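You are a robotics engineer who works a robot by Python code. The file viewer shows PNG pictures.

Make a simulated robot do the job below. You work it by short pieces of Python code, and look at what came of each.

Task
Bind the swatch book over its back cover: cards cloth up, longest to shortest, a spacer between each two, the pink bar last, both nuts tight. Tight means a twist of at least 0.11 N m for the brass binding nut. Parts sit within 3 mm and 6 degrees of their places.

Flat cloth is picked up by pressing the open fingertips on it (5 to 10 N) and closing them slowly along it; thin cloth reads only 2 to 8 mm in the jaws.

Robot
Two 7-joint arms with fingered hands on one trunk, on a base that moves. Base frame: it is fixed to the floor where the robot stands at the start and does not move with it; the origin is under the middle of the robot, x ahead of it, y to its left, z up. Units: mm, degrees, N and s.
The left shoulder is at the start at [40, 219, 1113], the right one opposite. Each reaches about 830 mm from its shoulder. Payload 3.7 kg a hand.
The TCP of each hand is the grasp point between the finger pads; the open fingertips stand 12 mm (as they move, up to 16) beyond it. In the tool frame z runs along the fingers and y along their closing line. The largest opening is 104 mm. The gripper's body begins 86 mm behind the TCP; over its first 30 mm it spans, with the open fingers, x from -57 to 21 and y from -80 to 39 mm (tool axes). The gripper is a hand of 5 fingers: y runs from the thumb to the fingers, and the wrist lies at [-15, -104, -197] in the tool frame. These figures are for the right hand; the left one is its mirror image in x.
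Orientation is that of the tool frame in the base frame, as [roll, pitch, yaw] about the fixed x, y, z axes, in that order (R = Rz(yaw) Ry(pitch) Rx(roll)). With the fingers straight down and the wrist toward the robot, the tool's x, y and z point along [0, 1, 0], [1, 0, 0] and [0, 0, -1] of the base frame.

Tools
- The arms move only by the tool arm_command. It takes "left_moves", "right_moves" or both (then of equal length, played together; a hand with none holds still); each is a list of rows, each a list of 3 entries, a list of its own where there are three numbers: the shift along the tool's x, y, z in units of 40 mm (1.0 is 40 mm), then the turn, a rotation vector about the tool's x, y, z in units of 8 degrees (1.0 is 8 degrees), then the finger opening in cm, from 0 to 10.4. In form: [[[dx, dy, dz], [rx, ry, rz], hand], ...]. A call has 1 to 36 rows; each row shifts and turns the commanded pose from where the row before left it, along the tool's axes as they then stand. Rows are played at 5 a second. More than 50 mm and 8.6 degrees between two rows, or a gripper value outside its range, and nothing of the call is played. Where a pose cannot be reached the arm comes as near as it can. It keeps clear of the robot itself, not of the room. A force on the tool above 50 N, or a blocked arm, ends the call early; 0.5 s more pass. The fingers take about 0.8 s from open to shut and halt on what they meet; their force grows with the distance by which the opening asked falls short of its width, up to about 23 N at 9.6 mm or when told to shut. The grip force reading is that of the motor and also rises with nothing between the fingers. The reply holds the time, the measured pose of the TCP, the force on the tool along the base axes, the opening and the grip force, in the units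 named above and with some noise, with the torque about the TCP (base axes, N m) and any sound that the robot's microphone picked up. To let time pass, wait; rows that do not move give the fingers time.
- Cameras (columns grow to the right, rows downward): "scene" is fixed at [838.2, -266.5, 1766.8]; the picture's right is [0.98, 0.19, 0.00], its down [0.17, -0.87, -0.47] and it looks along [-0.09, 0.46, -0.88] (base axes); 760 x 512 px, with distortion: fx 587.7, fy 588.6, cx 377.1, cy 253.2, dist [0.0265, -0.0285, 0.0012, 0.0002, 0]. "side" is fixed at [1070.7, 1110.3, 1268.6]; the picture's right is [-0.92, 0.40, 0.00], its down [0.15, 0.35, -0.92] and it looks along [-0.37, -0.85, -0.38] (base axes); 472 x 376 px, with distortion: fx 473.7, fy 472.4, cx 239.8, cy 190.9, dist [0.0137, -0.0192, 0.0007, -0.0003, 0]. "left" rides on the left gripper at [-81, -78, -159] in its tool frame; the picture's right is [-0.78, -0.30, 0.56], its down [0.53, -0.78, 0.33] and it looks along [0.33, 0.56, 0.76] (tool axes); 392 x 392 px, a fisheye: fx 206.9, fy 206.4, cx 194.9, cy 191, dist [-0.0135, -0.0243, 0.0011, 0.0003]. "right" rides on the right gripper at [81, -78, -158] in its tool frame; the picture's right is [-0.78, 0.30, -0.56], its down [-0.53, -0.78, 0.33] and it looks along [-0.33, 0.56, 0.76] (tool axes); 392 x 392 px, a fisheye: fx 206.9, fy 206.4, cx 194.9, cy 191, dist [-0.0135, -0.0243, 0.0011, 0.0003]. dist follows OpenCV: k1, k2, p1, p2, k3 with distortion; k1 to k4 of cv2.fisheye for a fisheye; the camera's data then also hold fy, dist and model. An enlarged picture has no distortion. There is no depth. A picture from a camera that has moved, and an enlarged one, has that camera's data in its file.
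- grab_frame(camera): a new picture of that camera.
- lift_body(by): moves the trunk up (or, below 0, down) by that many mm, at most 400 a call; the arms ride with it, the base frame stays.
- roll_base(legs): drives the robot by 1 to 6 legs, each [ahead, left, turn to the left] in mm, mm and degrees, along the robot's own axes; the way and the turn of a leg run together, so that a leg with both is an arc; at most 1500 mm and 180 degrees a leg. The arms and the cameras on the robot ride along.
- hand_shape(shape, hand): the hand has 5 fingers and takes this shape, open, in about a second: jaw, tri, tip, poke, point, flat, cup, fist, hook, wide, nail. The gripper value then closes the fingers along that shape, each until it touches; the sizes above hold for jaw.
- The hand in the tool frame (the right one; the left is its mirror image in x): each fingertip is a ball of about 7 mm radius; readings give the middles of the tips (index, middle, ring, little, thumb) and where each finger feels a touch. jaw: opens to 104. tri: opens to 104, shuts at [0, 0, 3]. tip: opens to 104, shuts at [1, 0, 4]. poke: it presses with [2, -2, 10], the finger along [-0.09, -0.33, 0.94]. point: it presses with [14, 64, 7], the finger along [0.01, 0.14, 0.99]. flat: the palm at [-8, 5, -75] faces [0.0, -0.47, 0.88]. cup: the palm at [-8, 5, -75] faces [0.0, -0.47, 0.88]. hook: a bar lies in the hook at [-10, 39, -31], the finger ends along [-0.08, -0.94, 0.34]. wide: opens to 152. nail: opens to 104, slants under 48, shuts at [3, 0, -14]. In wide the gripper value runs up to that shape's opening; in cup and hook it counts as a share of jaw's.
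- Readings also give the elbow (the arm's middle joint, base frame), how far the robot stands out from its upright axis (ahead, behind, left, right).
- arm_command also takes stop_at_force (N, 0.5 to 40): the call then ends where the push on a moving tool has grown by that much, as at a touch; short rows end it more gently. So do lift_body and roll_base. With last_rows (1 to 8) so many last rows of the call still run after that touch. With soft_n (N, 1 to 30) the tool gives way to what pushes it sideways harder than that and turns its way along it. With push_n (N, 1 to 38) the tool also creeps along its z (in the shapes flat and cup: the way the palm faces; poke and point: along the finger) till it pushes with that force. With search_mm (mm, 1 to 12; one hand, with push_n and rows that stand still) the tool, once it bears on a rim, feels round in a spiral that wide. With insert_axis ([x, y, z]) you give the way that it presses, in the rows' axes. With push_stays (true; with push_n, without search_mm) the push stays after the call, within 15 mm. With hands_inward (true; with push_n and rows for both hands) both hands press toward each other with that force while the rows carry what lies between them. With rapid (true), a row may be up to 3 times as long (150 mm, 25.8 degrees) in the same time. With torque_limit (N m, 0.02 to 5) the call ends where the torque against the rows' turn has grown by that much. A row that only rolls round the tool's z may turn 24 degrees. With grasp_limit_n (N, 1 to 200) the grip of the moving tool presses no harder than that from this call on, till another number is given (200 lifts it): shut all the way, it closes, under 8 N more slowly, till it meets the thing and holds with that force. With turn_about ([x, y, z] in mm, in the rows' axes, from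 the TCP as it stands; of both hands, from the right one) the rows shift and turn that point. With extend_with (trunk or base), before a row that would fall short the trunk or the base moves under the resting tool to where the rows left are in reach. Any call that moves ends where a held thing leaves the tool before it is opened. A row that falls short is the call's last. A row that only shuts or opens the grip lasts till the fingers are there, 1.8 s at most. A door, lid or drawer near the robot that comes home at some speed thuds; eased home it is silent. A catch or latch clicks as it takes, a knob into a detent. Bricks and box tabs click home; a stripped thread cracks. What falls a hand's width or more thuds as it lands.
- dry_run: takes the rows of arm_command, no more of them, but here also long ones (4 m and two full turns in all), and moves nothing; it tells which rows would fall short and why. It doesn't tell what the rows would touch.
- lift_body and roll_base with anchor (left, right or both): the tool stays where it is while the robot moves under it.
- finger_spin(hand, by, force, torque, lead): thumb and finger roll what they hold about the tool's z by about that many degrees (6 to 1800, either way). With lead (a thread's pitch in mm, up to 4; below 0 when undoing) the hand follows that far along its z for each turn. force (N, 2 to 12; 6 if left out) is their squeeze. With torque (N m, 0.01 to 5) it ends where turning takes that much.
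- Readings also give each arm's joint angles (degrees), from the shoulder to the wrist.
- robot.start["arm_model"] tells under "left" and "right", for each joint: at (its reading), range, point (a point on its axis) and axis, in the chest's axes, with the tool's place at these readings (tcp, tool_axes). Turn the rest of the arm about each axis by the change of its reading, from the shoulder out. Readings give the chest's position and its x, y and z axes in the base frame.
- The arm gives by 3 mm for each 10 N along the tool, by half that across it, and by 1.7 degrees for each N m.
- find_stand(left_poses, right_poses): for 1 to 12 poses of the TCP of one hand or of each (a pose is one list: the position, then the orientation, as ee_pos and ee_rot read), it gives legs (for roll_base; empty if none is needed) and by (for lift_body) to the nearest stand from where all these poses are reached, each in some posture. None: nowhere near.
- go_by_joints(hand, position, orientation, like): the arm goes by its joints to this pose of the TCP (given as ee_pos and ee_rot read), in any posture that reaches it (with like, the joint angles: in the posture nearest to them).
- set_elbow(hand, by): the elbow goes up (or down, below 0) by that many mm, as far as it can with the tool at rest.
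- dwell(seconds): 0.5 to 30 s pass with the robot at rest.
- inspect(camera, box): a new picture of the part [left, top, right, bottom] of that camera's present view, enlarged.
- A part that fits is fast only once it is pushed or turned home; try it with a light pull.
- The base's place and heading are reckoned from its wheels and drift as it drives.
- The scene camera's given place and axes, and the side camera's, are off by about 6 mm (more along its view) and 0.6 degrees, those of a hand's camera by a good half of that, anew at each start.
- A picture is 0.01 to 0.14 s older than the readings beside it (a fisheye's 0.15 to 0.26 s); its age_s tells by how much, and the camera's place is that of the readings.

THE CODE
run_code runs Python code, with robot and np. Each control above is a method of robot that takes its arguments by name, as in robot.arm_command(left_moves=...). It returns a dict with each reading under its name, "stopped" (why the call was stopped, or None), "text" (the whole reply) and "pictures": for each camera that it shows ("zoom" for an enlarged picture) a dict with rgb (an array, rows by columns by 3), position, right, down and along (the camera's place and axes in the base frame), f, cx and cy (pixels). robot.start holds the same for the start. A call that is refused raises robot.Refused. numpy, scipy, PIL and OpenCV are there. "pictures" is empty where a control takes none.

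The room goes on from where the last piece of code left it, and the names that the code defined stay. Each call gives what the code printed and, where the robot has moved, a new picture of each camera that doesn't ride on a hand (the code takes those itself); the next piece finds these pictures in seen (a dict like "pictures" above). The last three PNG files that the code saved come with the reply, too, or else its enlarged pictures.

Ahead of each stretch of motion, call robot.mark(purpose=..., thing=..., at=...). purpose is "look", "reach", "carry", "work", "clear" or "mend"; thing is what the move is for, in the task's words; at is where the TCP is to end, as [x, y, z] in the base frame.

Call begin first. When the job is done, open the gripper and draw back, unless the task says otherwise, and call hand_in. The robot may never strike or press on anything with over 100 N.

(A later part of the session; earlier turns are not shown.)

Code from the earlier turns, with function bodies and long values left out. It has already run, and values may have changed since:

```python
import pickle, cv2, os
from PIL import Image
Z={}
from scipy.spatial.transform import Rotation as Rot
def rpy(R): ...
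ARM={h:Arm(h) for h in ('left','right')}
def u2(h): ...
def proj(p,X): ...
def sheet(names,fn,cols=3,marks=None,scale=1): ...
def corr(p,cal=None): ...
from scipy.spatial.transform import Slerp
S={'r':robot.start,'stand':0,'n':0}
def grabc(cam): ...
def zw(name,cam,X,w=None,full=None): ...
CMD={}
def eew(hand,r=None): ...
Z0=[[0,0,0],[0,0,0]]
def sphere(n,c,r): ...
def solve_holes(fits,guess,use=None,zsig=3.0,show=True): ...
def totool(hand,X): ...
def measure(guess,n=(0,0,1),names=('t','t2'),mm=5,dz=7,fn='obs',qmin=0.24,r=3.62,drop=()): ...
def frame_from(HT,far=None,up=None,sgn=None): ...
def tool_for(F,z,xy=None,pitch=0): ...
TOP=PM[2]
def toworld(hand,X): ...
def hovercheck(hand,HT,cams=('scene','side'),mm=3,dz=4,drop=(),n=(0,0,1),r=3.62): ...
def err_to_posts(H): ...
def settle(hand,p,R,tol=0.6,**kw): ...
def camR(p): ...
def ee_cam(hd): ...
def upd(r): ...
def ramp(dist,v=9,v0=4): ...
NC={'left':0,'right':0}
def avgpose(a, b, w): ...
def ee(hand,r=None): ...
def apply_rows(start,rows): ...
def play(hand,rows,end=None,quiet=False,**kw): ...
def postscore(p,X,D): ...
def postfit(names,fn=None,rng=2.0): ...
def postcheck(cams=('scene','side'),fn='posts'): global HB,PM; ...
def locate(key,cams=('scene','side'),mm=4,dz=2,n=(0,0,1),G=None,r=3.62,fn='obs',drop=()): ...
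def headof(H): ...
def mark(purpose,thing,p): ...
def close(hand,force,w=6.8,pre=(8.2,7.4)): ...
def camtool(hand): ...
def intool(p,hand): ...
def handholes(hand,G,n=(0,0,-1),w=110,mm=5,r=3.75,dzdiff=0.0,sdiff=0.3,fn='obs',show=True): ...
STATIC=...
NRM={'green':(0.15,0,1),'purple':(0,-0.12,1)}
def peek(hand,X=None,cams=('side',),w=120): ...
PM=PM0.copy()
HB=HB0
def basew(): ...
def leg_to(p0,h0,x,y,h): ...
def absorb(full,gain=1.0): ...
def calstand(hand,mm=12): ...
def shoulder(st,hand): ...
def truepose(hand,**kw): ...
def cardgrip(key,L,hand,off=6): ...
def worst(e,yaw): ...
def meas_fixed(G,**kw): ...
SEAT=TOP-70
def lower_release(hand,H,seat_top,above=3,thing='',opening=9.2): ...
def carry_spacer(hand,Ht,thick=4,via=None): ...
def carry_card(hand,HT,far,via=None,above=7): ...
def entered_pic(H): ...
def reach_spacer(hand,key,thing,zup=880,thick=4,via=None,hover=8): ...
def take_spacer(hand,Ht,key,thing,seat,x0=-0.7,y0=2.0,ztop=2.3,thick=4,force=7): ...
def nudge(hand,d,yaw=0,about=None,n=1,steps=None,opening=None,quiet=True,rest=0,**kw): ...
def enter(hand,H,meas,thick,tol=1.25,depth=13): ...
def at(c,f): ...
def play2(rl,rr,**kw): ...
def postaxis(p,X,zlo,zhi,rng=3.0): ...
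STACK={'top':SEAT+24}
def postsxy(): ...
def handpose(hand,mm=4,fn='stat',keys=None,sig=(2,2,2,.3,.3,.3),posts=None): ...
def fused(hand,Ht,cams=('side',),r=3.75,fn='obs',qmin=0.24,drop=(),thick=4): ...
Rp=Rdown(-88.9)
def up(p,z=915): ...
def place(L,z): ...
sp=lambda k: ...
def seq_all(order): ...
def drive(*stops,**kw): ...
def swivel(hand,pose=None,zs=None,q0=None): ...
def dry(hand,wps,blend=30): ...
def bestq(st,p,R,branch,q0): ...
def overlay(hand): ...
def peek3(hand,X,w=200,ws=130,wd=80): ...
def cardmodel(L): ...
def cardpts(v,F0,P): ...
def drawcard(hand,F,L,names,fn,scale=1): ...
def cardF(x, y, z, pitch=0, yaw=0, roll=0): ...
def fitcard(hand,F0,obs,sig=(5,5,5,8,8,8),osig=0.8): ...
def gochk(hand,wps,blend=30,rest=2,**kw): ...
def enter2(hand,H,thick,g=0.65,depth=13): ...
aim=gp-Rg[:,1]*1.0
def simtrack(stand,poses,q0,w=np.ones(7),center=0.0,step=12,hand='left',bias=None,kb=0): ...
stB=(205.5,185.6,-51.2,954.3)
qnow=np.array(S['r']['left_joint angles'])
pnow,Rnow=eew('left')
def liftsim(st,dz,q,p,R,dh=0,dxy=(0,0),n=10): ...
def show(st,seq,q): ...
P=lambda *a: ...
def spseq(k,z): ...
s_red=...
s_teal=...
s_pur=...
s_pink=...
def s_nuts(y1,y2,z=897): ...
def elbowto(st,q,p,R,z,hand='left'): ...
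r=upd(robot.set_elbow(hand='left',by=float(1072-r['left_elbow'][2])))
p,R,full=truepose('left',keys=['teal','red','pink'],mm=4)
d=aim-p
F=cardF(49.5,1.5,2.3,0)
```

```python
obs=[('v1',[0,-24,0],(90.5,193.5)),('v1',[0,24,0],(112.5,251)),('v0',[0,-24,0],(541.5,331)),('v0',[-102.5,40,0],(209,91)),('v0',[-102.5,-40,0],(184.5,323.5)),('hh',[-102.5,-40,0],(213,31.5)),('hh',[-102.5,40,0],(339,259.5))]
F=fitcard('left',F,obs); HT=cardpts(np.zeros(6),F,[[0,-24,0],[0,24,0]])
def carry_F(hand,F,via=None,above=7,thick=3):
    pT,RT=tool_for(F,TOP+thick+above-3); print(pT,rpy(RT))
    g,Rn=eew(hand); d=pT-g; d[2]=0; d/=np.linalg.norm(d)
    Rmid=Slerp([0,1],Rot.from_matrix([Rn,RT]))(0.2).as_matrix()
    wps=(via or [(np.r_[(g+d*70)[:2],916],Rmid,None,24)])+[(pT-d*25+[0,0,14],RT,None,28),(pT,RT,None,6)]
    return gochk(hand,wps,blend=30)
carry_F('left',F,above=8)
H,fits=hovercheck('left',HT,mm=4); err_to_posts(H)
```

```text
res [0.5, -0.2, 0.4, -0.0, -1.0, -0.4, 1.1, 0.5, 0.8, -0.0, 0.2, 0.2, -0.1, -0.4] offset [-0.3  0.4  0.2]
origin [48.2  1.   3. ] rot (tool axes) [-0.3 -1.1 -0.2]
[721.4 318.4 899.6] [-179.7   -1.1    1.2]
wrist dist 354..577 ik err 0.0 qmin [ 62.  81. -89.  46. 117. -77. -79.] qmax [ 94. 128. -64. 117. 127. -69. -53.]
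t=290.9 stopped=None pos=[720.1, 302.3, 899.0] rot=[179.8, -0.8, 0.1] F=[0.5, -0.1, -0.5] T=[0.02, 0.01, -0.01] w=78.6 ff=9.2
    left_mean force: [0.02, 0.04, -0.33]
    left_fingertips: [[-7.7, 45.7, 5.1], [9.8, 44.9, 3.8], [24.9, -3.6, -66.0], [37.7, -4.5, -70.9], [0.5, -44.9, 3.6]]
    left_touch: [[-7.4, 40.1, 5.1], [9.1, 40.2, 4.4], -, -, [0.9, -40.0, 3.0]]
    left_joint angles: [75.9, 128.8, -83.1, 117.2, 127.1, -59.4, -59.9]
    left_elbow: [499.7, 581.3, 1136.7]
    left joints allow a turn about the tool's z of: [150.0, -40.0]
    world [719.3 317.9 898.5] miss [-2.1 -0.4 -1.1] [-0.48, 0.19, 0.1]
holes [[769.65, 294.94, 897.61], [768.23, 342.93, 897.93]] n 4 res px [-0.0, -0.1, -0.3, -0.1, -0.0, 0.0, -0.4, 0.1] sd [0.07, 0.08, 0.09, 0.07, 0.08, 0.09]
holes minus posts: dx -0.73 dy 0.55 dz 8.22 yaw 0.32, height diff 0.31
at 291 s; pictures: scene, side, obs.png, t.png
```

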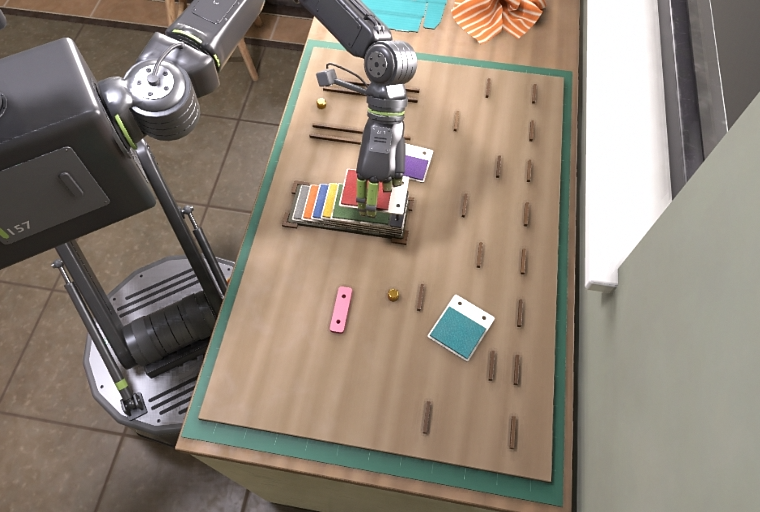

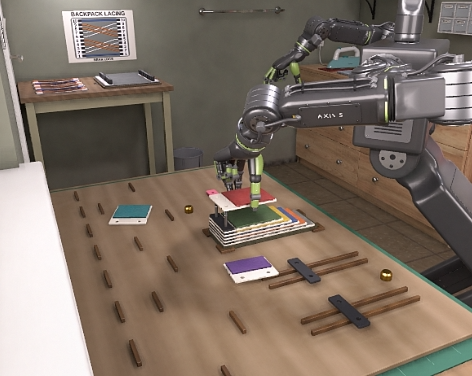

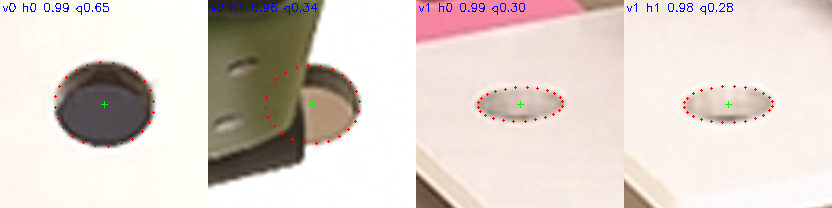

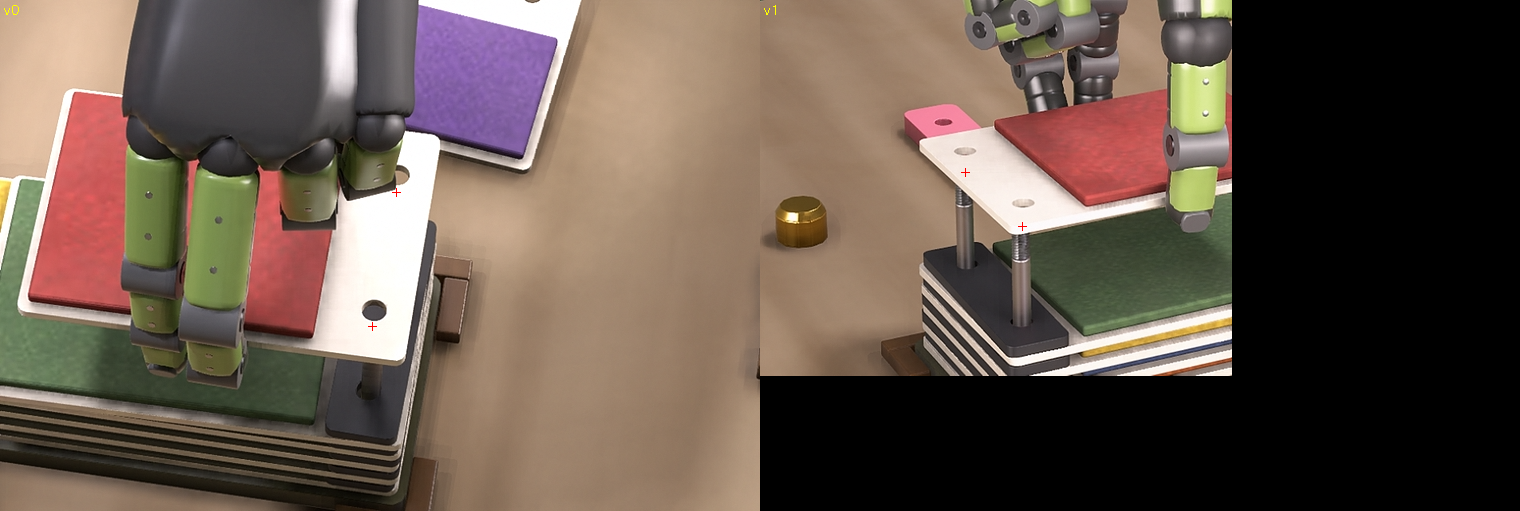

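```python
def lower_release(hand,H,seat_top,above=3,thing='',opening=9.2,dxy=(0,0)):
    d=H[:,2].mean()-seat_top-above; z0=eew(hand)[0][2]
    r=nudge(hand,[dxy[0],dxy[1],-d],steps=ramp(d),quiet=False,stop_at_force=4)
    zw('v0','side',[740,318,seat_top+15],w=100)
    if r['stopped'] and z0-eew(hand)[0][2]<d-3: sheet(['v0'],'t1'); raise RuntimeError('stopped on the way down; still holding')
    mark('clear',thing,eew(hand)[0]+[0,0,45])
    r=play(hand,[Z0+[8.2],Z0+[opening]],quiet=True)
    zw('v1','side',[740,318,seat_top+15],w=100); sheet(['v0','v1'],'t1')
r,H=enter2('left',H,3,g=0.8,depth=15); entered_pic(H)
```

```text
holes minus posts: dx -0.73 dy 0.55 dz 8.22 yaw 0.32, height diff 0.31
t=292.7 stopped=None pos=[722.4, 301.6, 879.9] rot=[179.8, -0.8, 0.1] F=[0.4, 0.1, -0.3] T=[0.01, 0.0, 0.01] w=78.6 ff=9.8
    left_fingertips: [[-7.7, 45.7, 5.1], [9.8, 44.9, 3.8], [24.9, -3.6, -66.0], [37.7, -4.5, -70.9], [0.5, -44.9, 3.6]]
    left_touch: [[-7.6, 40.2, 4.2], [8.9, 39.4, 4.4], -, -, [0.1, -39.7, 3.2]]
    left_joint angles: [76.1, 128.0, -86.9, 117.1, 126.1, -56.5, -61.5]
    left_elbow: [505.9, 581.9, 1133.8]
    left joints allow a turn about the tool's z of: [160.0, -40.0]
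    world [721.1 317.6 879.3] miss [-0.5 -0.2  0.1] [-0.35, 0.16, 0.1]
[[770.2 294.5 877.4]
 [768.8 342.5 877.7]]
at 293 s; pictures: scene, side, t.png
```

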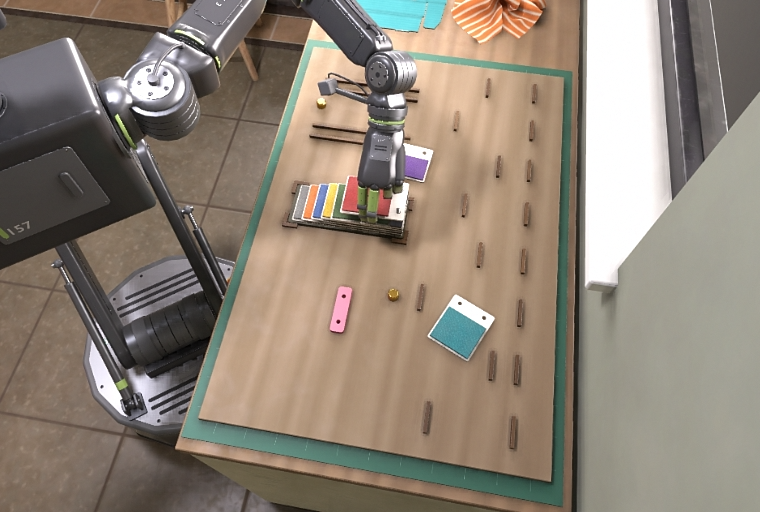

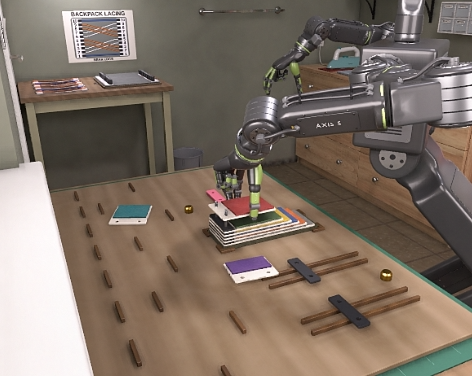

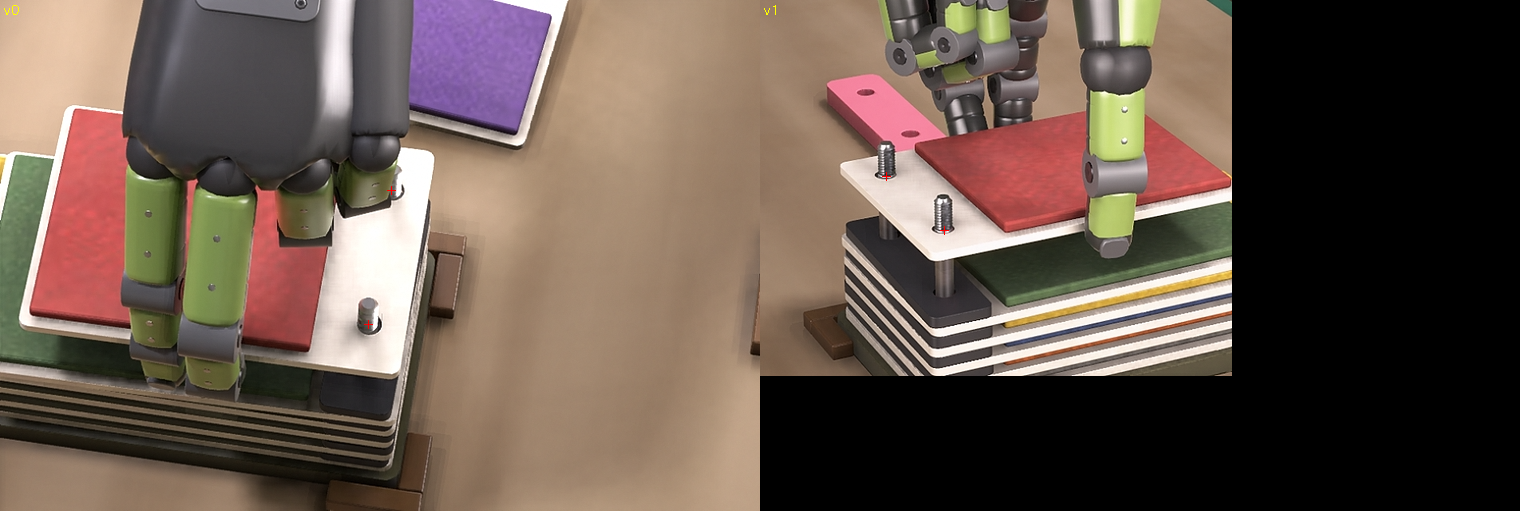

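```python
lower_release('left',H,SEAT+38,above=3,thing='red card'); STACK['top']=SEAT+38
g,Rn=eew('left'); b,hb=basew(); st=(b[0],b[1],hb,b[2]); q=np.array(S['r']['left_joint angles'])
A=P(716,335,905); q=show(st,[('up',[(np.r_[g[:2],890],Rn),(A,Rp)])],q)
for tgt in[(208,160,-18),(208,170,-22),(208,175,-26)]:
    s2,q2,o=liftsim(st,0,q,A,Rp,dh=tgt[2]-st[2],dxy=(tgt[0]-st[0],tgt[1]-st[1]),n=25); print('== turn',s2,q2.round(),o[2].round(),o[1])
    show(s2,spseq('A3',865)+s_teal+spseq('B3',872)+s_pur+s_pink+s_nuts(-45,-60),q2)
```

```text
t=294.1 stopped=None pos=[721.8, 301.9, 862.7] rot=[179.8, -0.8, 0.0] F=[-0.9, 0.0, 0.6] T=[0.0, -0.02, 0.01] w=78.6 ff=9.9
    left_fingertips: [[-7.7, 45.7, 5.1], [9.8, 44.9, 3.8], [24.9, -3.6, -66.0], [37.7, -4.5, -70.9], [0.5, -44.9, 3.6]]
    left_touch: [[-8.4, 40.5, 5.0], [9.4, 39.8, 3.4], -, -, [0.4, -40.2, 3.4]]
    left_joint angles: [76.4, 127.3, -90.2, 116.9, 125.4, -54.1, -62.9]
    left_elbow: [511.6, 579.6, 1130.6]
    left joints allow a turn about the tool's z of: [120.0, -40.0]
    world [720.7 317.5 862.8] miss [-0.7 -0.3  0.6] [-0.29, 0.13, 0.04]
   up: e0 m17 elz1130 q[76, 130, -83, 115, 129, -63, -62]
== turn (np.float64(208.0), np.float64(160.0), np.float64(-18.0), np.float64(1086.2)) [ 76.  76. -71.  99. 116. -72. -51.] [ 495.  614. 1071.] 5.106945152967683e-10
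   A3: e0 m26 elz1065 q[65, 92, -80, 63, 134, -86, -106]
   posts: e0 m23 elz1050 q[73, 66, -71, 86, 113, -71, -57]
   teal: e0 m39 elz1041 q[80, 28, -84, 62, 62, -55, 36]
   edge: e0 m19 elz1035 q[80, -4, -88, 53, 46, -72, 72]
   place: e0 m26 elz1041 q[73, 72, -73, 97, 114, -67, -52]
   B3: e0 m35 elz1062 q[65, 92, -78, 89, 129, -70, -85]
   posts: e0 m35 elz1052 q[73, 66, -70, 86, 113, -72, -56]
   purple: e0 m31 elz1055 q[67, 88, -79, 112, 58, -51, 48]
   place: e0 m31 elz1058 q[73, 71, -71, 94, 113, -70, -53]
   pink: e0 m42 elz1020 q[72, 46, -79, 98, 92, -56, -24]
   posts: e0 m39 elz1025 q[74, 66, -70, 86, 113, -73, -56]
   nut1: e0 m38 elz1032 q[75, 49, -82, 98, 64, -54, 26]
   postR: e0 m37 elz1037 q[80, 72, -76, 107, 82, -58, 10]
   nut2: e0 m21 elz1073 q[84, 125, -101, 111, 124, -57, -72]
   postL: e0 m28 elz1074 q[79, 76, -75, 99, 101, -59, -22]
== turn (np.float64(208.0), np.float64(170.0), np.float64(-21.999999999999996), np.float64(1086.2)) [ 75.  82. -70. 103. 117. -70. -50.] [ 501.  623. 1077.] 3.939031636477293e-10
   A3: e0 m27 elz1072 q[66, 98, -85, 67, 137, -83, -107]
   posts: e0 m26 elz1056 q[71, 72, -70, 90, 114, -69, -56]
   teal: e0 m41 elz1037 q[79, 34, -82, 67, 59, -57, 39]
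   edge: e0 m23 elz1029 q[79, 0, -85, 56, 44, -75, 73]
   place: e0 m30 elz1035 q[71, 78, -71, 100, 114, -65, -51]
   B3: e0 m32 elz1068 q[65, 99, -81, 93, 132, -67, -86]
   posts: e0 m33 elz1056 q[71, 72, -68, 90, 114, -70, -55]
   purple: e0 m28 elz1058 q[63, 94, -78, 115, 56, -49, 52]
   place: e0 m28 elz1062 q[70, 76, -69, 98, 114, -68, -51]
   pink: e0 m43 elz1018 q[70, 50, -76, 101, 90, -56, -21]
   posts: e0 m41 elz1022 q[72, 72, -68, 90, 114, -71, -54]
   nut1: e0 m39 elz1028 q[72, 54, -79, 101, 62, -55, 29]
   postR: e0 m34 elz1033 q[77, 77, -73, 110, 81, -58, 12]
   nut2: e0 m14 elz1074 q[85, 131, -102, 113, 123, -57, -72]
   postL: e0 m21 elz1078 q[76, 82, -73, 103, 101, -58, -21]
== turn (np.float64(208.0), np.float64(175.0), np.float64(-25.999999999999996), np.float64(1086.2)) [ 74.  88. -71. 106. 118. -68. -50.] [ 503.  626. 1086.] 2.9186616951747075e-10
   A3: e0 m25 elz1081 q[70, 105, -91, 70, 139, -82, -108]
   posts: e0 m27 elz1065 q[69, 78, -70, 93, 116, -67, -55]
   teal: e0 m42 elz1034 q[77, 40, -80, 72, 57, -59, 41]
   edge: e0 m29 elz1023 q[78, 6, -83, 61, 42, -78, 75]
   place: e0 m28 elz1029 q[69, 84, -71, 104, 116, -63, -51]
   B3: e0 m30 elz1078 q[66, 105, -85, 95, 134, -65, -88]
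   posts: e0 m31 elz1064 q[68, 78, -67, 93, 115, -68, -54]
   purple: e0 m26 elz1066 q[60, 100, -78, 117, 56, -46, 55]
   place: e0 m26 elz1072 q[67, 83, -67, 101, 115, -65, -51]
   pink: e0 m40 elz1019 q[68, 55, -74, 104, 89, -55, -19]
   posts: e0 m39 elz1023 q[69, 78, -67, 93, 115, -69, -54]
   nut1: e0 m39 elz1028 q[69, 59, -76, 104, 61, -56, 31]
   postR: e0 m31 elz1032 q[73, 83, -71, 113, 81, -57, 13]
   nut2: e0 m8 elz1078 q[87, 138, -103, 114, 122, -59, -72]
   postL: e0 m15 elz1085 q[73, 88, -72, 106, 102, -56, -20]
at 295 s; pictures: scene, side, t1.png
```

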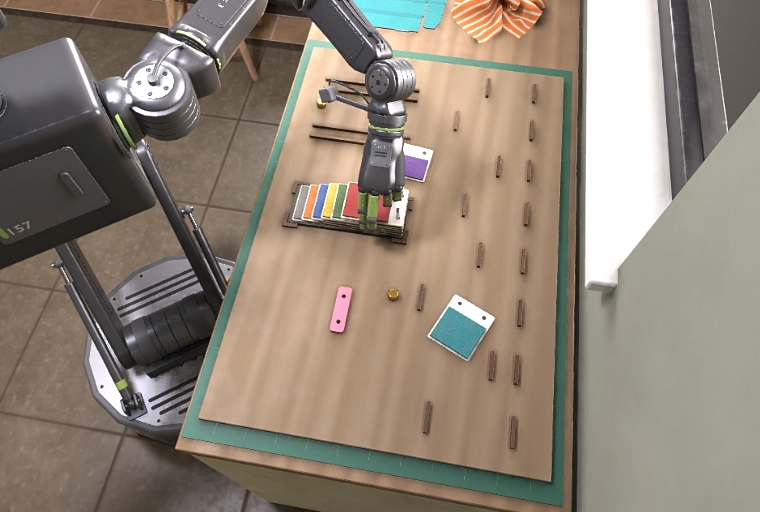

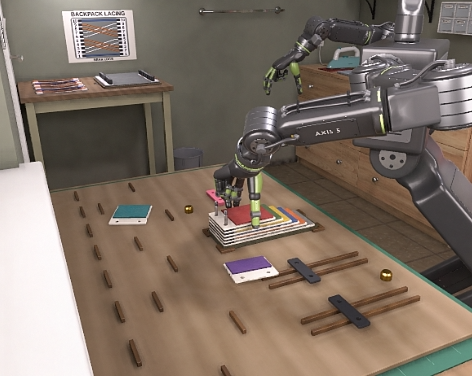

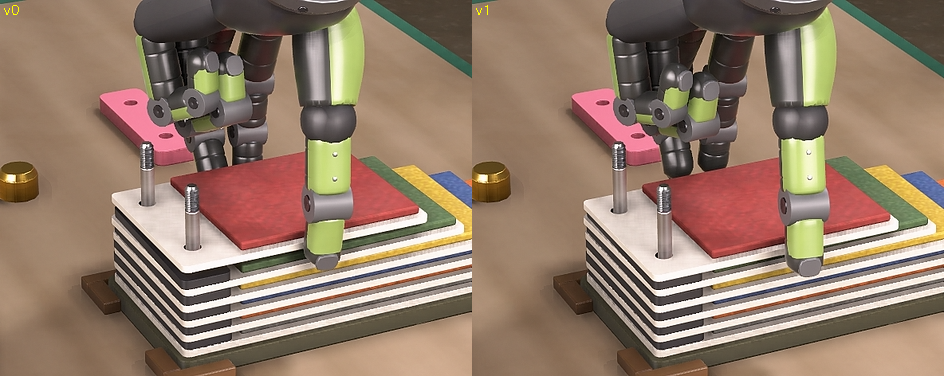

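```python
gochk('left',[(np.r_[g[:2],893],Rn,9.2,16),(P(716,335,912),Rp,9.2,16)],blend=10,rest=0,quiet=True)
mark('reach','sixth spacer',sp('A3'))
r=drive((208,168,-20.5),anchor='left'); print(r['left_joint angles'],r['left_elbow'],eew('left')[0],basew(),eew('right')[0])
overlay('left')
```

```text
wrist dist 354..360 ik err 0.0 qmin [ 81. 127. -91. 115. 120. -73. -60.] qmax [ 93. 129. -87. 117. 122. -58. -55.]
drive [[12.9, -14.7, 30.7]] None [209.6, 164.3, -21.9] [501.0, 385.0, 592.0, 576.0]
[73.2, 79.5, -67.2, 102.6, 115.2, -71.3, -48.8] [505.9, 609.3, 1080.3] [715.4 334.4 912.4] (array([ 208.9,  167. , 1092.1]), np.float64(-20.358498105165197)) [ 531.1 -185.8  973.2]
at 302 s; pictures: scene, side, ov.png
```

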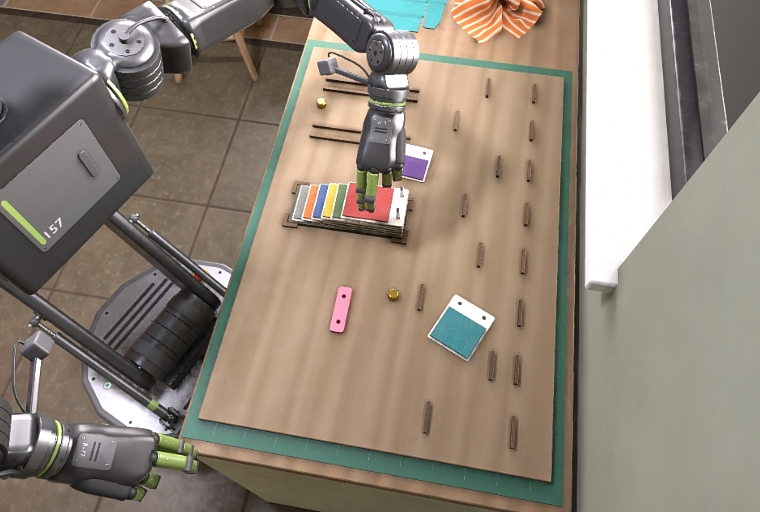

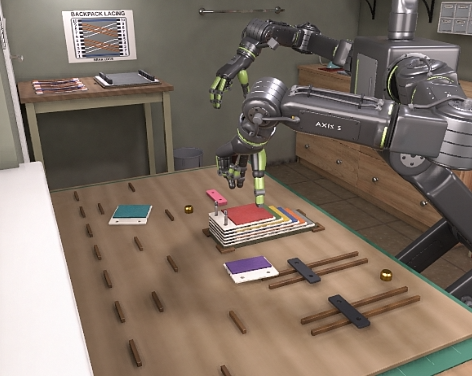

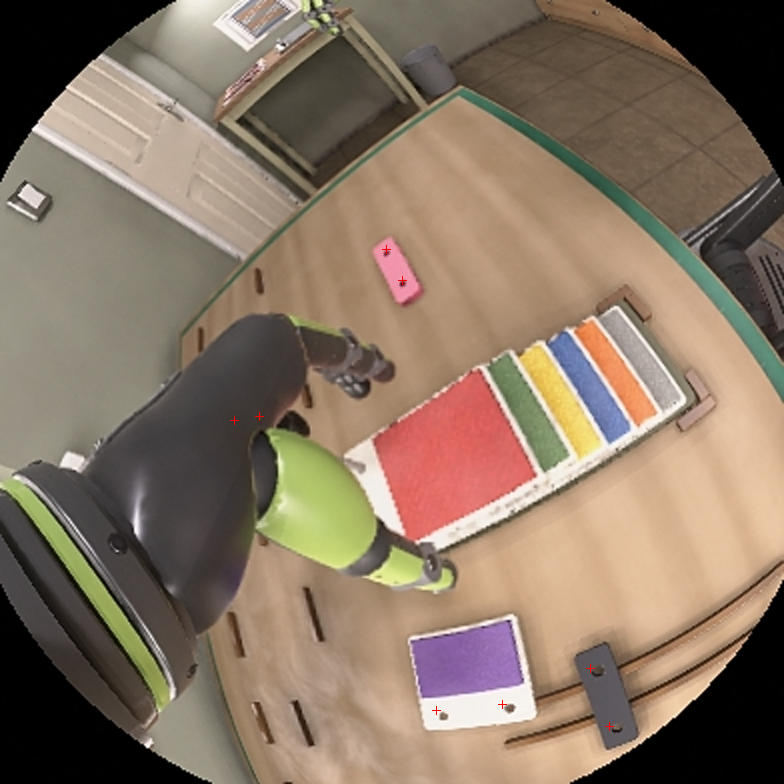

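```python
absorb(handpose('left',mm=10,sig=(15,15,2,.3,.3,2),keys=['pink','purple','B3'],fn='obs'))
absorb(handpose('left',mm=3,keys=['pink','purple','B3'],sig=(2,2,2,.3,.3,.6)))
print(eew('left')); print(STATIC['purple'],NRM)
```

```text
hand pose fix [2.72, -3.31, 0.99, -0.03, 0.07, -0.74] n 4 0 ['pink', 'purple'] rms 0.18
stand 7 [1.52, 7.18, 0.49] base (array([ 208.5,  169.3, 1092.1]), np.float64(-21.1024745787539))
hand pose fix [0.19, 0.04, 1.02, -0.03, 0.09, -0.0] n 4 0 ['pink', 'purple'] rms 0.32
stand 7 [1.7, 7.23, 0.49] base (array([ 208.7,  169.3, 1092.1]), np.float64(-21.10342901723409))
(array([717.4, 330.1, 912.4]), array([[ 1.,  0.,  0.],
       [ 0., -1.,  0.],
       [ 0., -0., -1.]]))
[[745.7 480.3 823. ]
 [793.4 475.6 822.4]] {'green': (0.15, 0, 1), 'purple': (0, -0.12, 1)}
at 302 s; pictures: obs.png, stat.png
```

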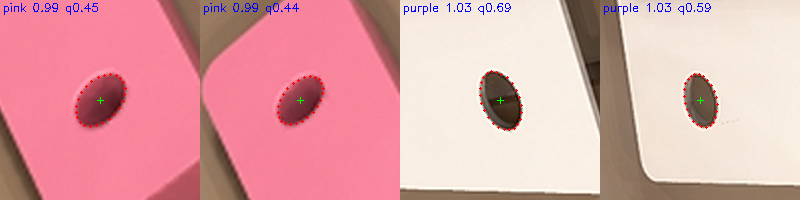

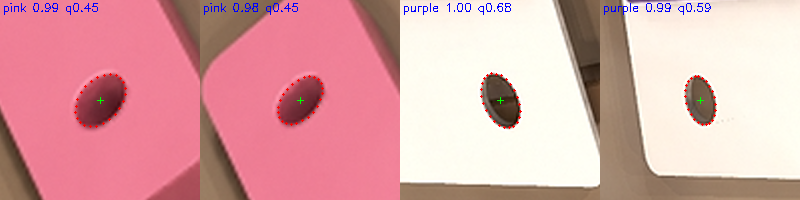

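```python
def wcheck(hand,poses):
    r=S['r']; C=np.array(r['chest axes']).T; o=np.array(r['chest position']); a=ARM[hand]; sh=o+C@a.P[1]
    wt=a.R0.T@(a.P[5]-a.tcp); d=[np.linalg.norm(p+R@wt-sh) for p,R in poses]
    st=(o[0],o[1],np.degrees(np.arctan2(C[1,0],C[0,0])),o[2]); out,path=simtrack(st,poses,r[hand+'_joint angles'],hand=hand)
    qs=np.array([x[0] for x in out]); worst=max(x[1] for x in out); m=np.minimum(qs-a.rng[:,0],a.rng[:,1]-qs).min()
    print('wrist dist %.0f..%.0f'%(min(d),max(d)),'ik err %.1f'%worst,'margin %.0f'%m,'elbow z min %.0f'%path[:,3,2].min(),'q end',qs[-1].round())
    return min(d)>248 and max(d)<606 and worst<3 and path[:,3,2].min()>975
Ht,Gt=reach_spacer('left','A3','sixth spacer',zup=885); peek('left'); print(S['r']['left_joint angles'],S['r']['left_elbow'])
```

```text
wrist dist 416..532 ik err 0.0 margin 26 elbow z min 1079 q end [  63.   97.  -82.   67.  138.  -84. -107.]
hand cam holes (tool) [[2.04, -23.75, 10.95], [1.85, 24.25, 11.23]] sd [0.32, 0.23, 0.61, 0.27, 0.25, 0.55]
by readings [[1.215435848392831, -21.976488533614695, 10.150462599664841], [1.2254288852478104, 26.00934495284831, 10.437188623435684]]
[60.4, 98.2, -79.4, 67.6, 138.3, -83.1, -107.1] [418.4, 653.3, 1104.9]
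at 306 s; pictures: scene, side, obs.png, t.png
```

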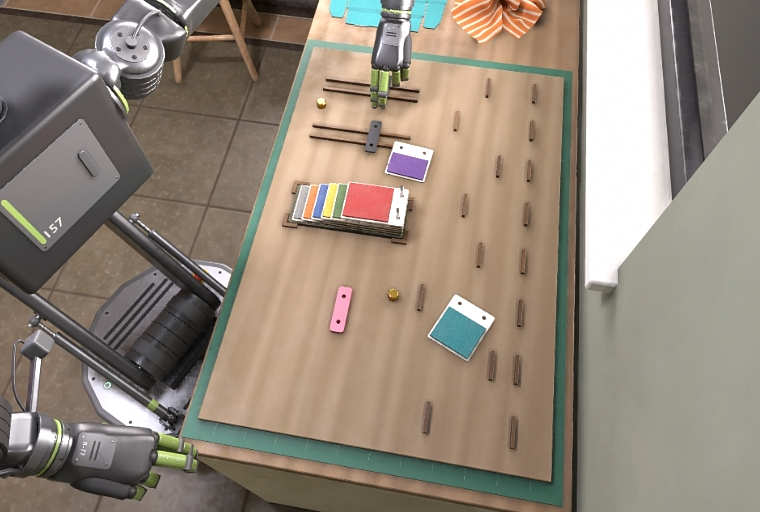

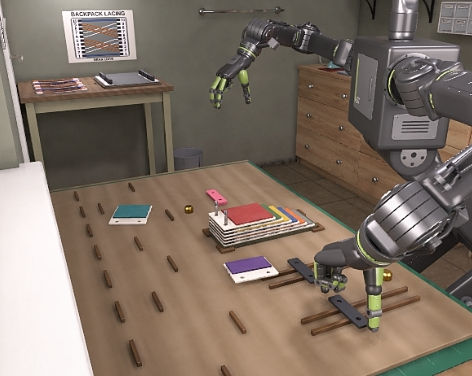

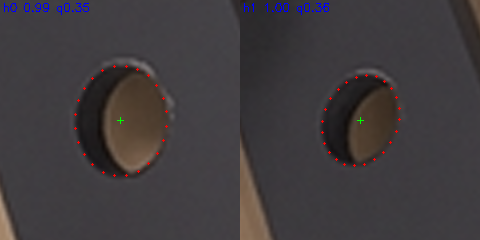

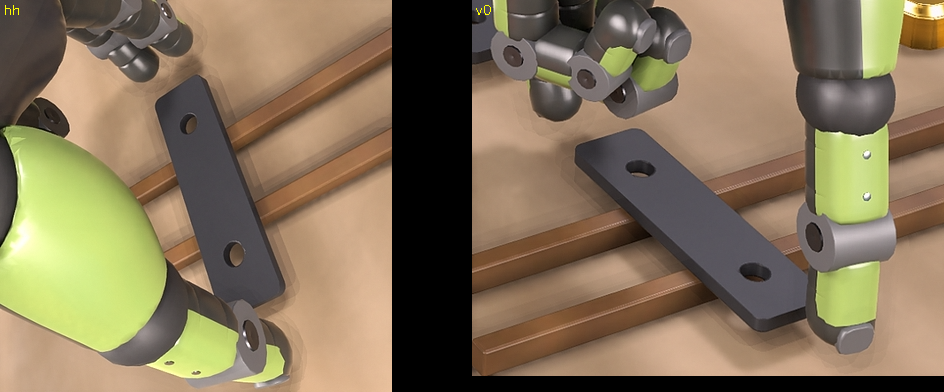

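```python
Ht=take_spacer('left',Ht,'A3','sixth spacer',SEAT+42,x0=0.6); peek('left')
```

```text
t=308.7 stopped=None pos=[684.6, 619.5, 826.2] rot=[179.6, -0.2, 0.7] F=[-0.7, -0.4, 0.6] T=[0.0, -0.03, 0.02] w=76.6 ff=7.0
    left_mean force: [0.12, 0.04, 0.12]
    left_fingertips: [[-9.4, 45.3, 5.2], [9.6, 45.8, 3.7], [25.2, -7.5, -62.9], [36.6, -6.9, -67.9], [0.7, -44.8, 2.7]]
    left_touch: [[-6.7, 41.3, 3.9], [9.2, 39.9, 3.7], -, -, [0.0, -39.3, 2.9]]
    left_joint angles: [59.9, 97.5, -80.5, 66.7, 139.1, -82.3, -108.3]
    left_elbow: [426.7, 649.8, 1108.4]
    left joints allow a turn about the tool's z of: [90.0, -130.0]
    world [682.6 629.9 826.3] miss [-0.4  0.4  0.6] [0.01, -0.08, 0.01]
t=310.0 stopped=None pos=[684.4, 618.1, 847.5] rot=[179.6, -0.2, 0.7] F=[-0.2, -0.9, 0.1] T=[-0.01, -0.04, 0.04] w=76.1 ff=7.4
    left_fingertips: [[-9.1, 46.2, 3.7], [9.6, 45.8, 3.7], [25.1, -4.3, -65.4], [36.8, -4.7, -70.9], [0.7, -44.8, 2.7]]
    left_touch: [[-5.8, 41.0, 4.3], [8.9, 40.1, 4.3], -, -, [0.8, -38.5, 2.8]]
    left_joint angles: [60.9, 98.7, -77.5, 67.7, 137.3, -84.9, -105.6]
    left_elbow: [421.1, 654.8, 1110.1]
    left joints allow a turn about the tool's z of: [80.0, -120.0]
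    world [682.  629.3 847.3] miss [-0.9 -0.3 -0.5] [-0.04, -0.04, -0.05]
hand cam holes (tool) [[1.62, -22.9, 2.11], [1.91, 25.1, 2.11]] sd [0.42, 0.29, 0.79, 0.3, 0.3, 0.58]
at 310 s; pictures: scene, side, obs.png, t.png
```

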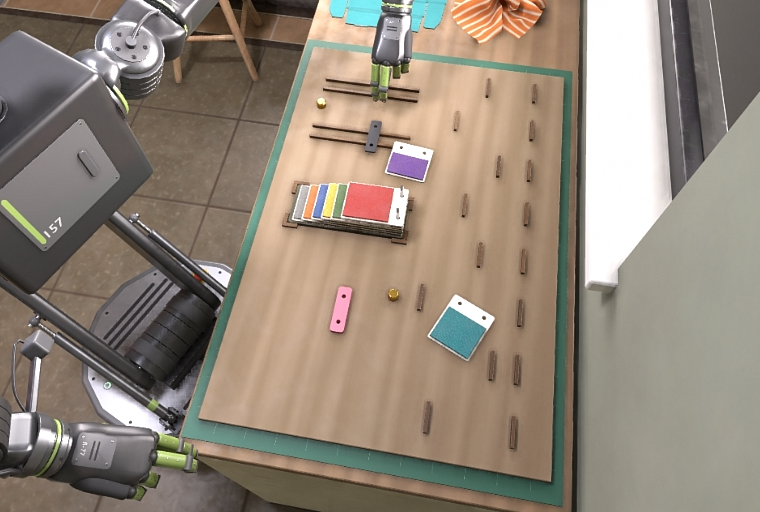

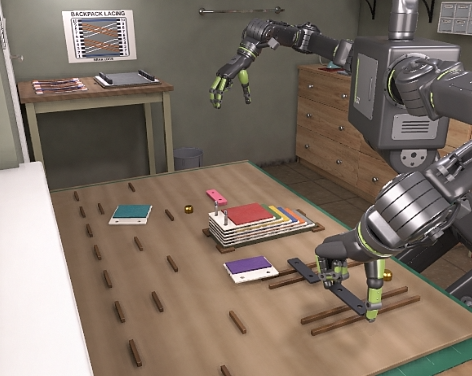

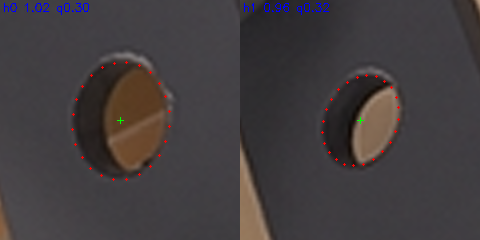

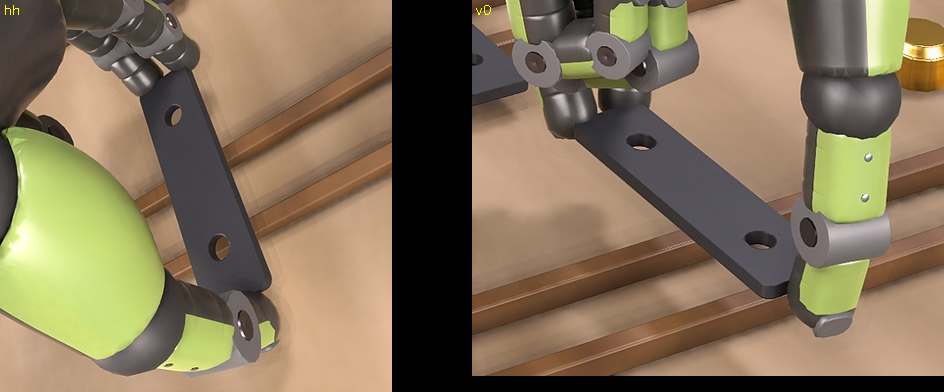

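```python
carry_spacer('left',Ht); print(S['r']['left_joint angles'],S['r']['left_elbow'])
H=fused('left',Ht,drop={('v0',0)}); err_to_posts(H)
```

```text
wrist dist 459..529 ik err 0.0 margin 27 elbow z min 1061 q end [ 71.  70. -64.  89. 112. -74. -53.]
[74.6, 71.1, -68.3, 89.8, 114.0, -73.4, -52.8] [540.8, 580.0, 1067.8]
  post 0 offset 0.15 q 0.28
  post 1 offset 0.15 q 0.29
hand pose fix [-0.32, -2.32, 1.07, -0.12, 0.07, 0.02] n 2 2 ['pink'] rms 0.19
hand camera alone [[769.07, 339.27, 898.98], [770.5, 291.29, 899.22]] [('hh', 0), ('hh', 1), ('v0', 1)]
holes [[768.51, 339.61, 900.04], [770.14, 291.66, 899.67]] n 3 res px [0.0, 0.0, 0.4, 0.1, -0.4, -0.3] sd [0.26, 0.14, 0.48, 0.07, 0.12, 0.11]
holes minus posts: dx -0.34 dy -2.75 dz 10.30 yaw 0.56, height diff -0.36
at 315 s; pictures: scene, side, stat.png, obs.png, t.png
```

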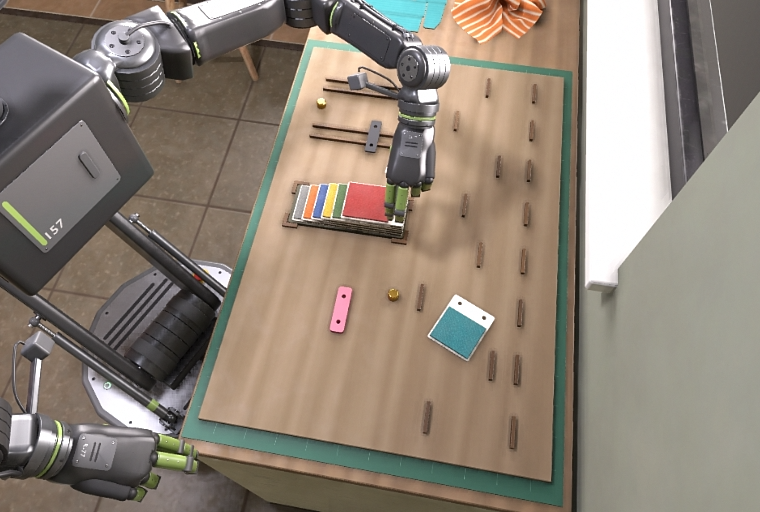

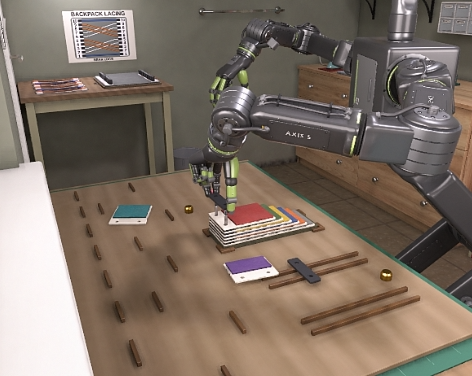

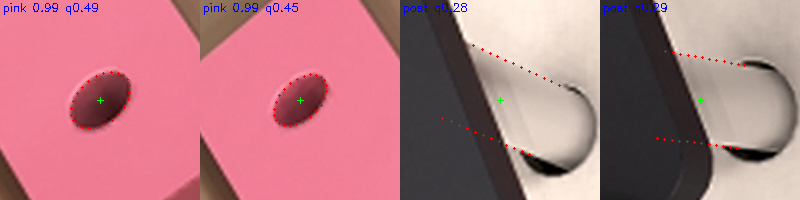

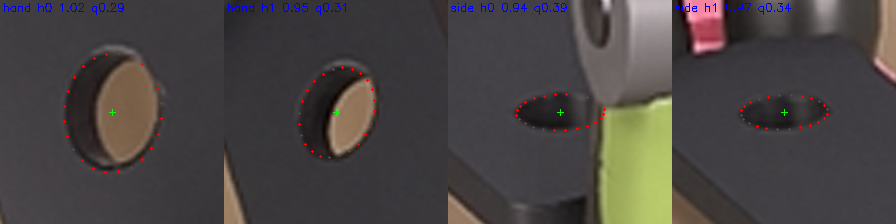

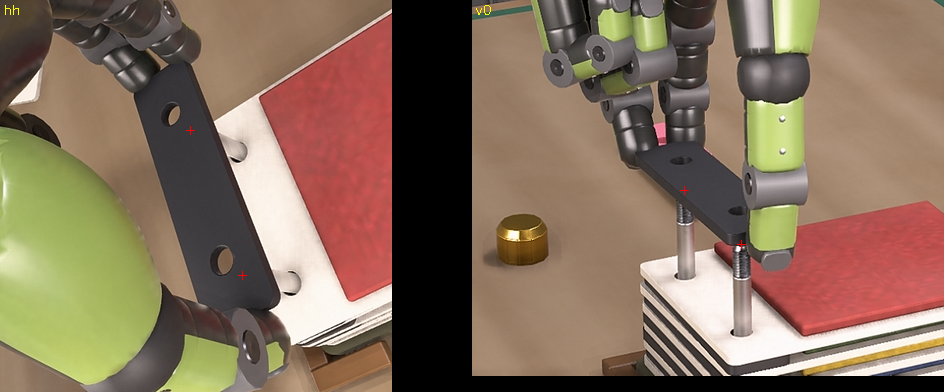

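```python
r,H=enter('left',H,lambda G:fused('left',Ht,drop={('v0',0)}),4,depth=15.5); peek('left')
```

```text
holes minus posts: dx -0.34 dy -2.75 dz 10.30 yaw 0.56, height diff -0.36
  post 0 offset -0.15 q 0.17
  post 1 offset -0.25 q 0.19
hand pose fix [-0.61, -1.85, -0.23, -0.04, 0.08, 0.0] n 2 2 ['pink'] rms 0.12
hand camera alone [[769.06, 342.24, 895.07], [769.93, 294.24, 894.87]] [('hh', 0), ('hh', 1), ('v0', 1)]
holes [[768.45, 342.61, 896.25], [769.57, 294.65, 895.67]] n 3 res px [0.0, 0.0, -0.2, -0.1, 0.1, 0.2] sd [0.26, 0.14, 0.49, 0.07, 0.12, 0.11]
holes minus posts: dx -0.66 dy 0.25 dz 6.41 yaw -0.05, height diff -0.58
t=317.2 stopped=None pos=[768.2, 310.6, 879.1] rot=[-179.8, 0.3, 0.2] F=[-0.2, -0.4, -0.6] T=[-0.04, 0.0, -0.01] w=76.0 ff=6.8
    left_fingertips: [[-8.8, 45.9, 4.2], [9.6, 45.8, 3.7], [25.1, -4.3, -65.4], [36.8, -4.7, -70.9], [0.7, -44.8, 2.7]]
    left_touch: [[-6.2, 42.1, 4.1], [8.7, 39.8, 3.5], -, -, [0.5, -39.2, 2.7]]
    left_joint angles: [72.1, 70.9, -68.8, 89.0, 113.7, -71.7, -55.1]
    left_elbow: [541.6, 579.9, 1062.8]
    left joints allow a turn about the tool's z of: [130.0, -200.0]
    world [769.  322.9 878.6] miss [ 0.5  1.3 -1.1] [0.27, 0.24, 0.09]
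at 317 s; pictures: scene, side, stat.png, obs.png, t.png
```

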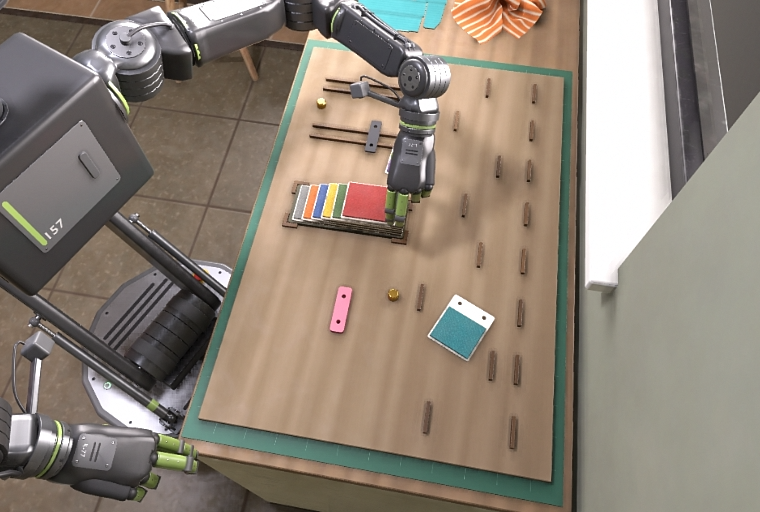

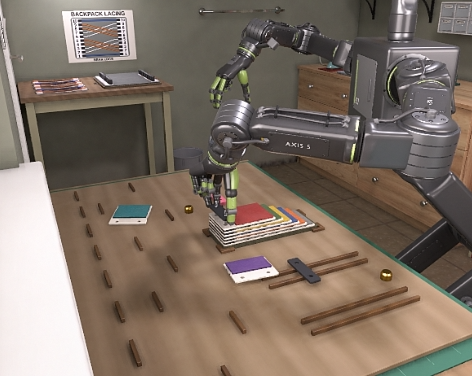

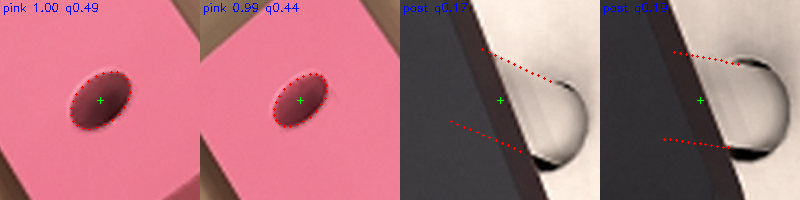

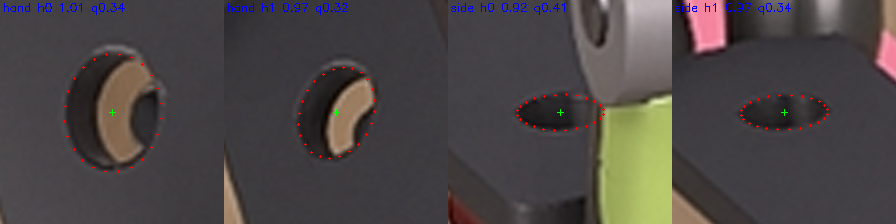

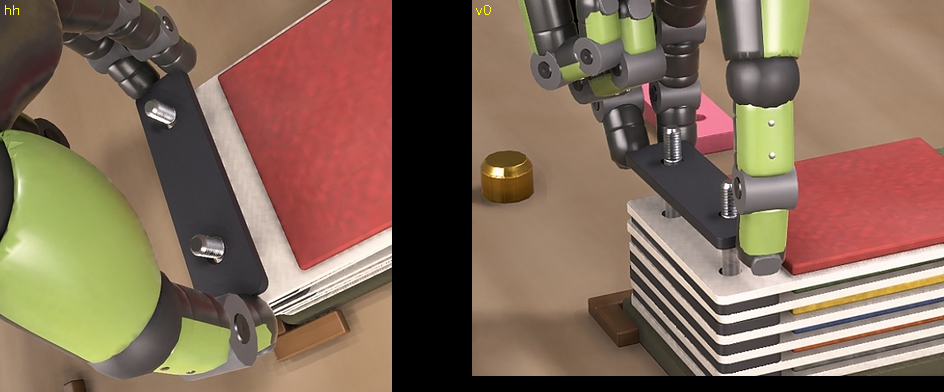

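```python
lower_release('left',H,SEAT+42,above=2.5,thing='sixth spacer'); STACK['top']=SEAT+42
full=grabc('scene'); zw('a','scene',[860,20,812],w=230,full=full); pa=corr(Z['a'])
gp,hd,Hh=cardgrip('teal',96,'left',off=28); print(gp,hd)
def edge_y(x): return -105.6+(x-518.4)*np.tan(np.radians(1.13))
XE=803; E=np.array([XE,edge_y(XE)])
slide=[(gp[:2],hd),(np.array([822,15.]),62),(E+3*u2(91.1),91.1),(E-16.5*u2(91.1),91.1)]
im=np.ascontiguousarray(Z['a']['rgb']).copy()
for i in range(len(slide)-1):
    for t in np.linspace(0,1,4):
        c=slide[i][0]*(1-t)+slide[i+1][0]*t; hh=slide[i][1]*(1-t)+slide[i+1][1]*t; u=u2(hh); v=u2(hh-90)
        pts=[c+u*a_+v*b_ for a_,b_ in[(-20,-40),(-20,40),(-16,40),(-16,56),(16,56),(16,40),(76,40),(76,-40),(8,-40),(8,-56),(-8,-56),(-8,-40)]]
        uv=proj(pa,np.array([[*x,815] for x in pts])); cv2.polylines(im,[np.round(uv).astype(np.int32)],True,(255,0,0),1)
Image.fromarray(im).save('t.png')
```

```text
t=318.7 stopped=None pos=[767.1, 309.8, 865.4] rot=[-179.8, 0.2, 0.1] F=[0.7, 0.1, 0.1] T=[0.0, -0.01, 0.0] w=76.0 ff=6.9
    left_fingertips: [[-9.1, 45.2, 4.6], [9.6, 45.8, 3.7], [25.1, -4.3, -65.4], [36.8, -4.7, -70.9], [0.7, -44.8, 2.7]]
    left_touch: [[-6.2, 41.2, 3.9], [8.6, 39.6, 4.3], -, -, [-1.0, -38.6, 3.5]]
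    left_joint angles: [70.4, 70.9, -69.1, 89.1, 113.6, -70.0, -56.1]
    left_elbow: [542.5, 583.0, 1052.7]
    left joints allow a turn about the tool's z of: [130.0, -200.0]
    world [768.3 321.7 865.5] miss [-0.3 -0.1 -0.1] [0.17, 0.12, 0.04]
[901.5 100.5 817.5] 66.81012903657569
at 320 s; pictures: scene, side, t1.png, t.png
```

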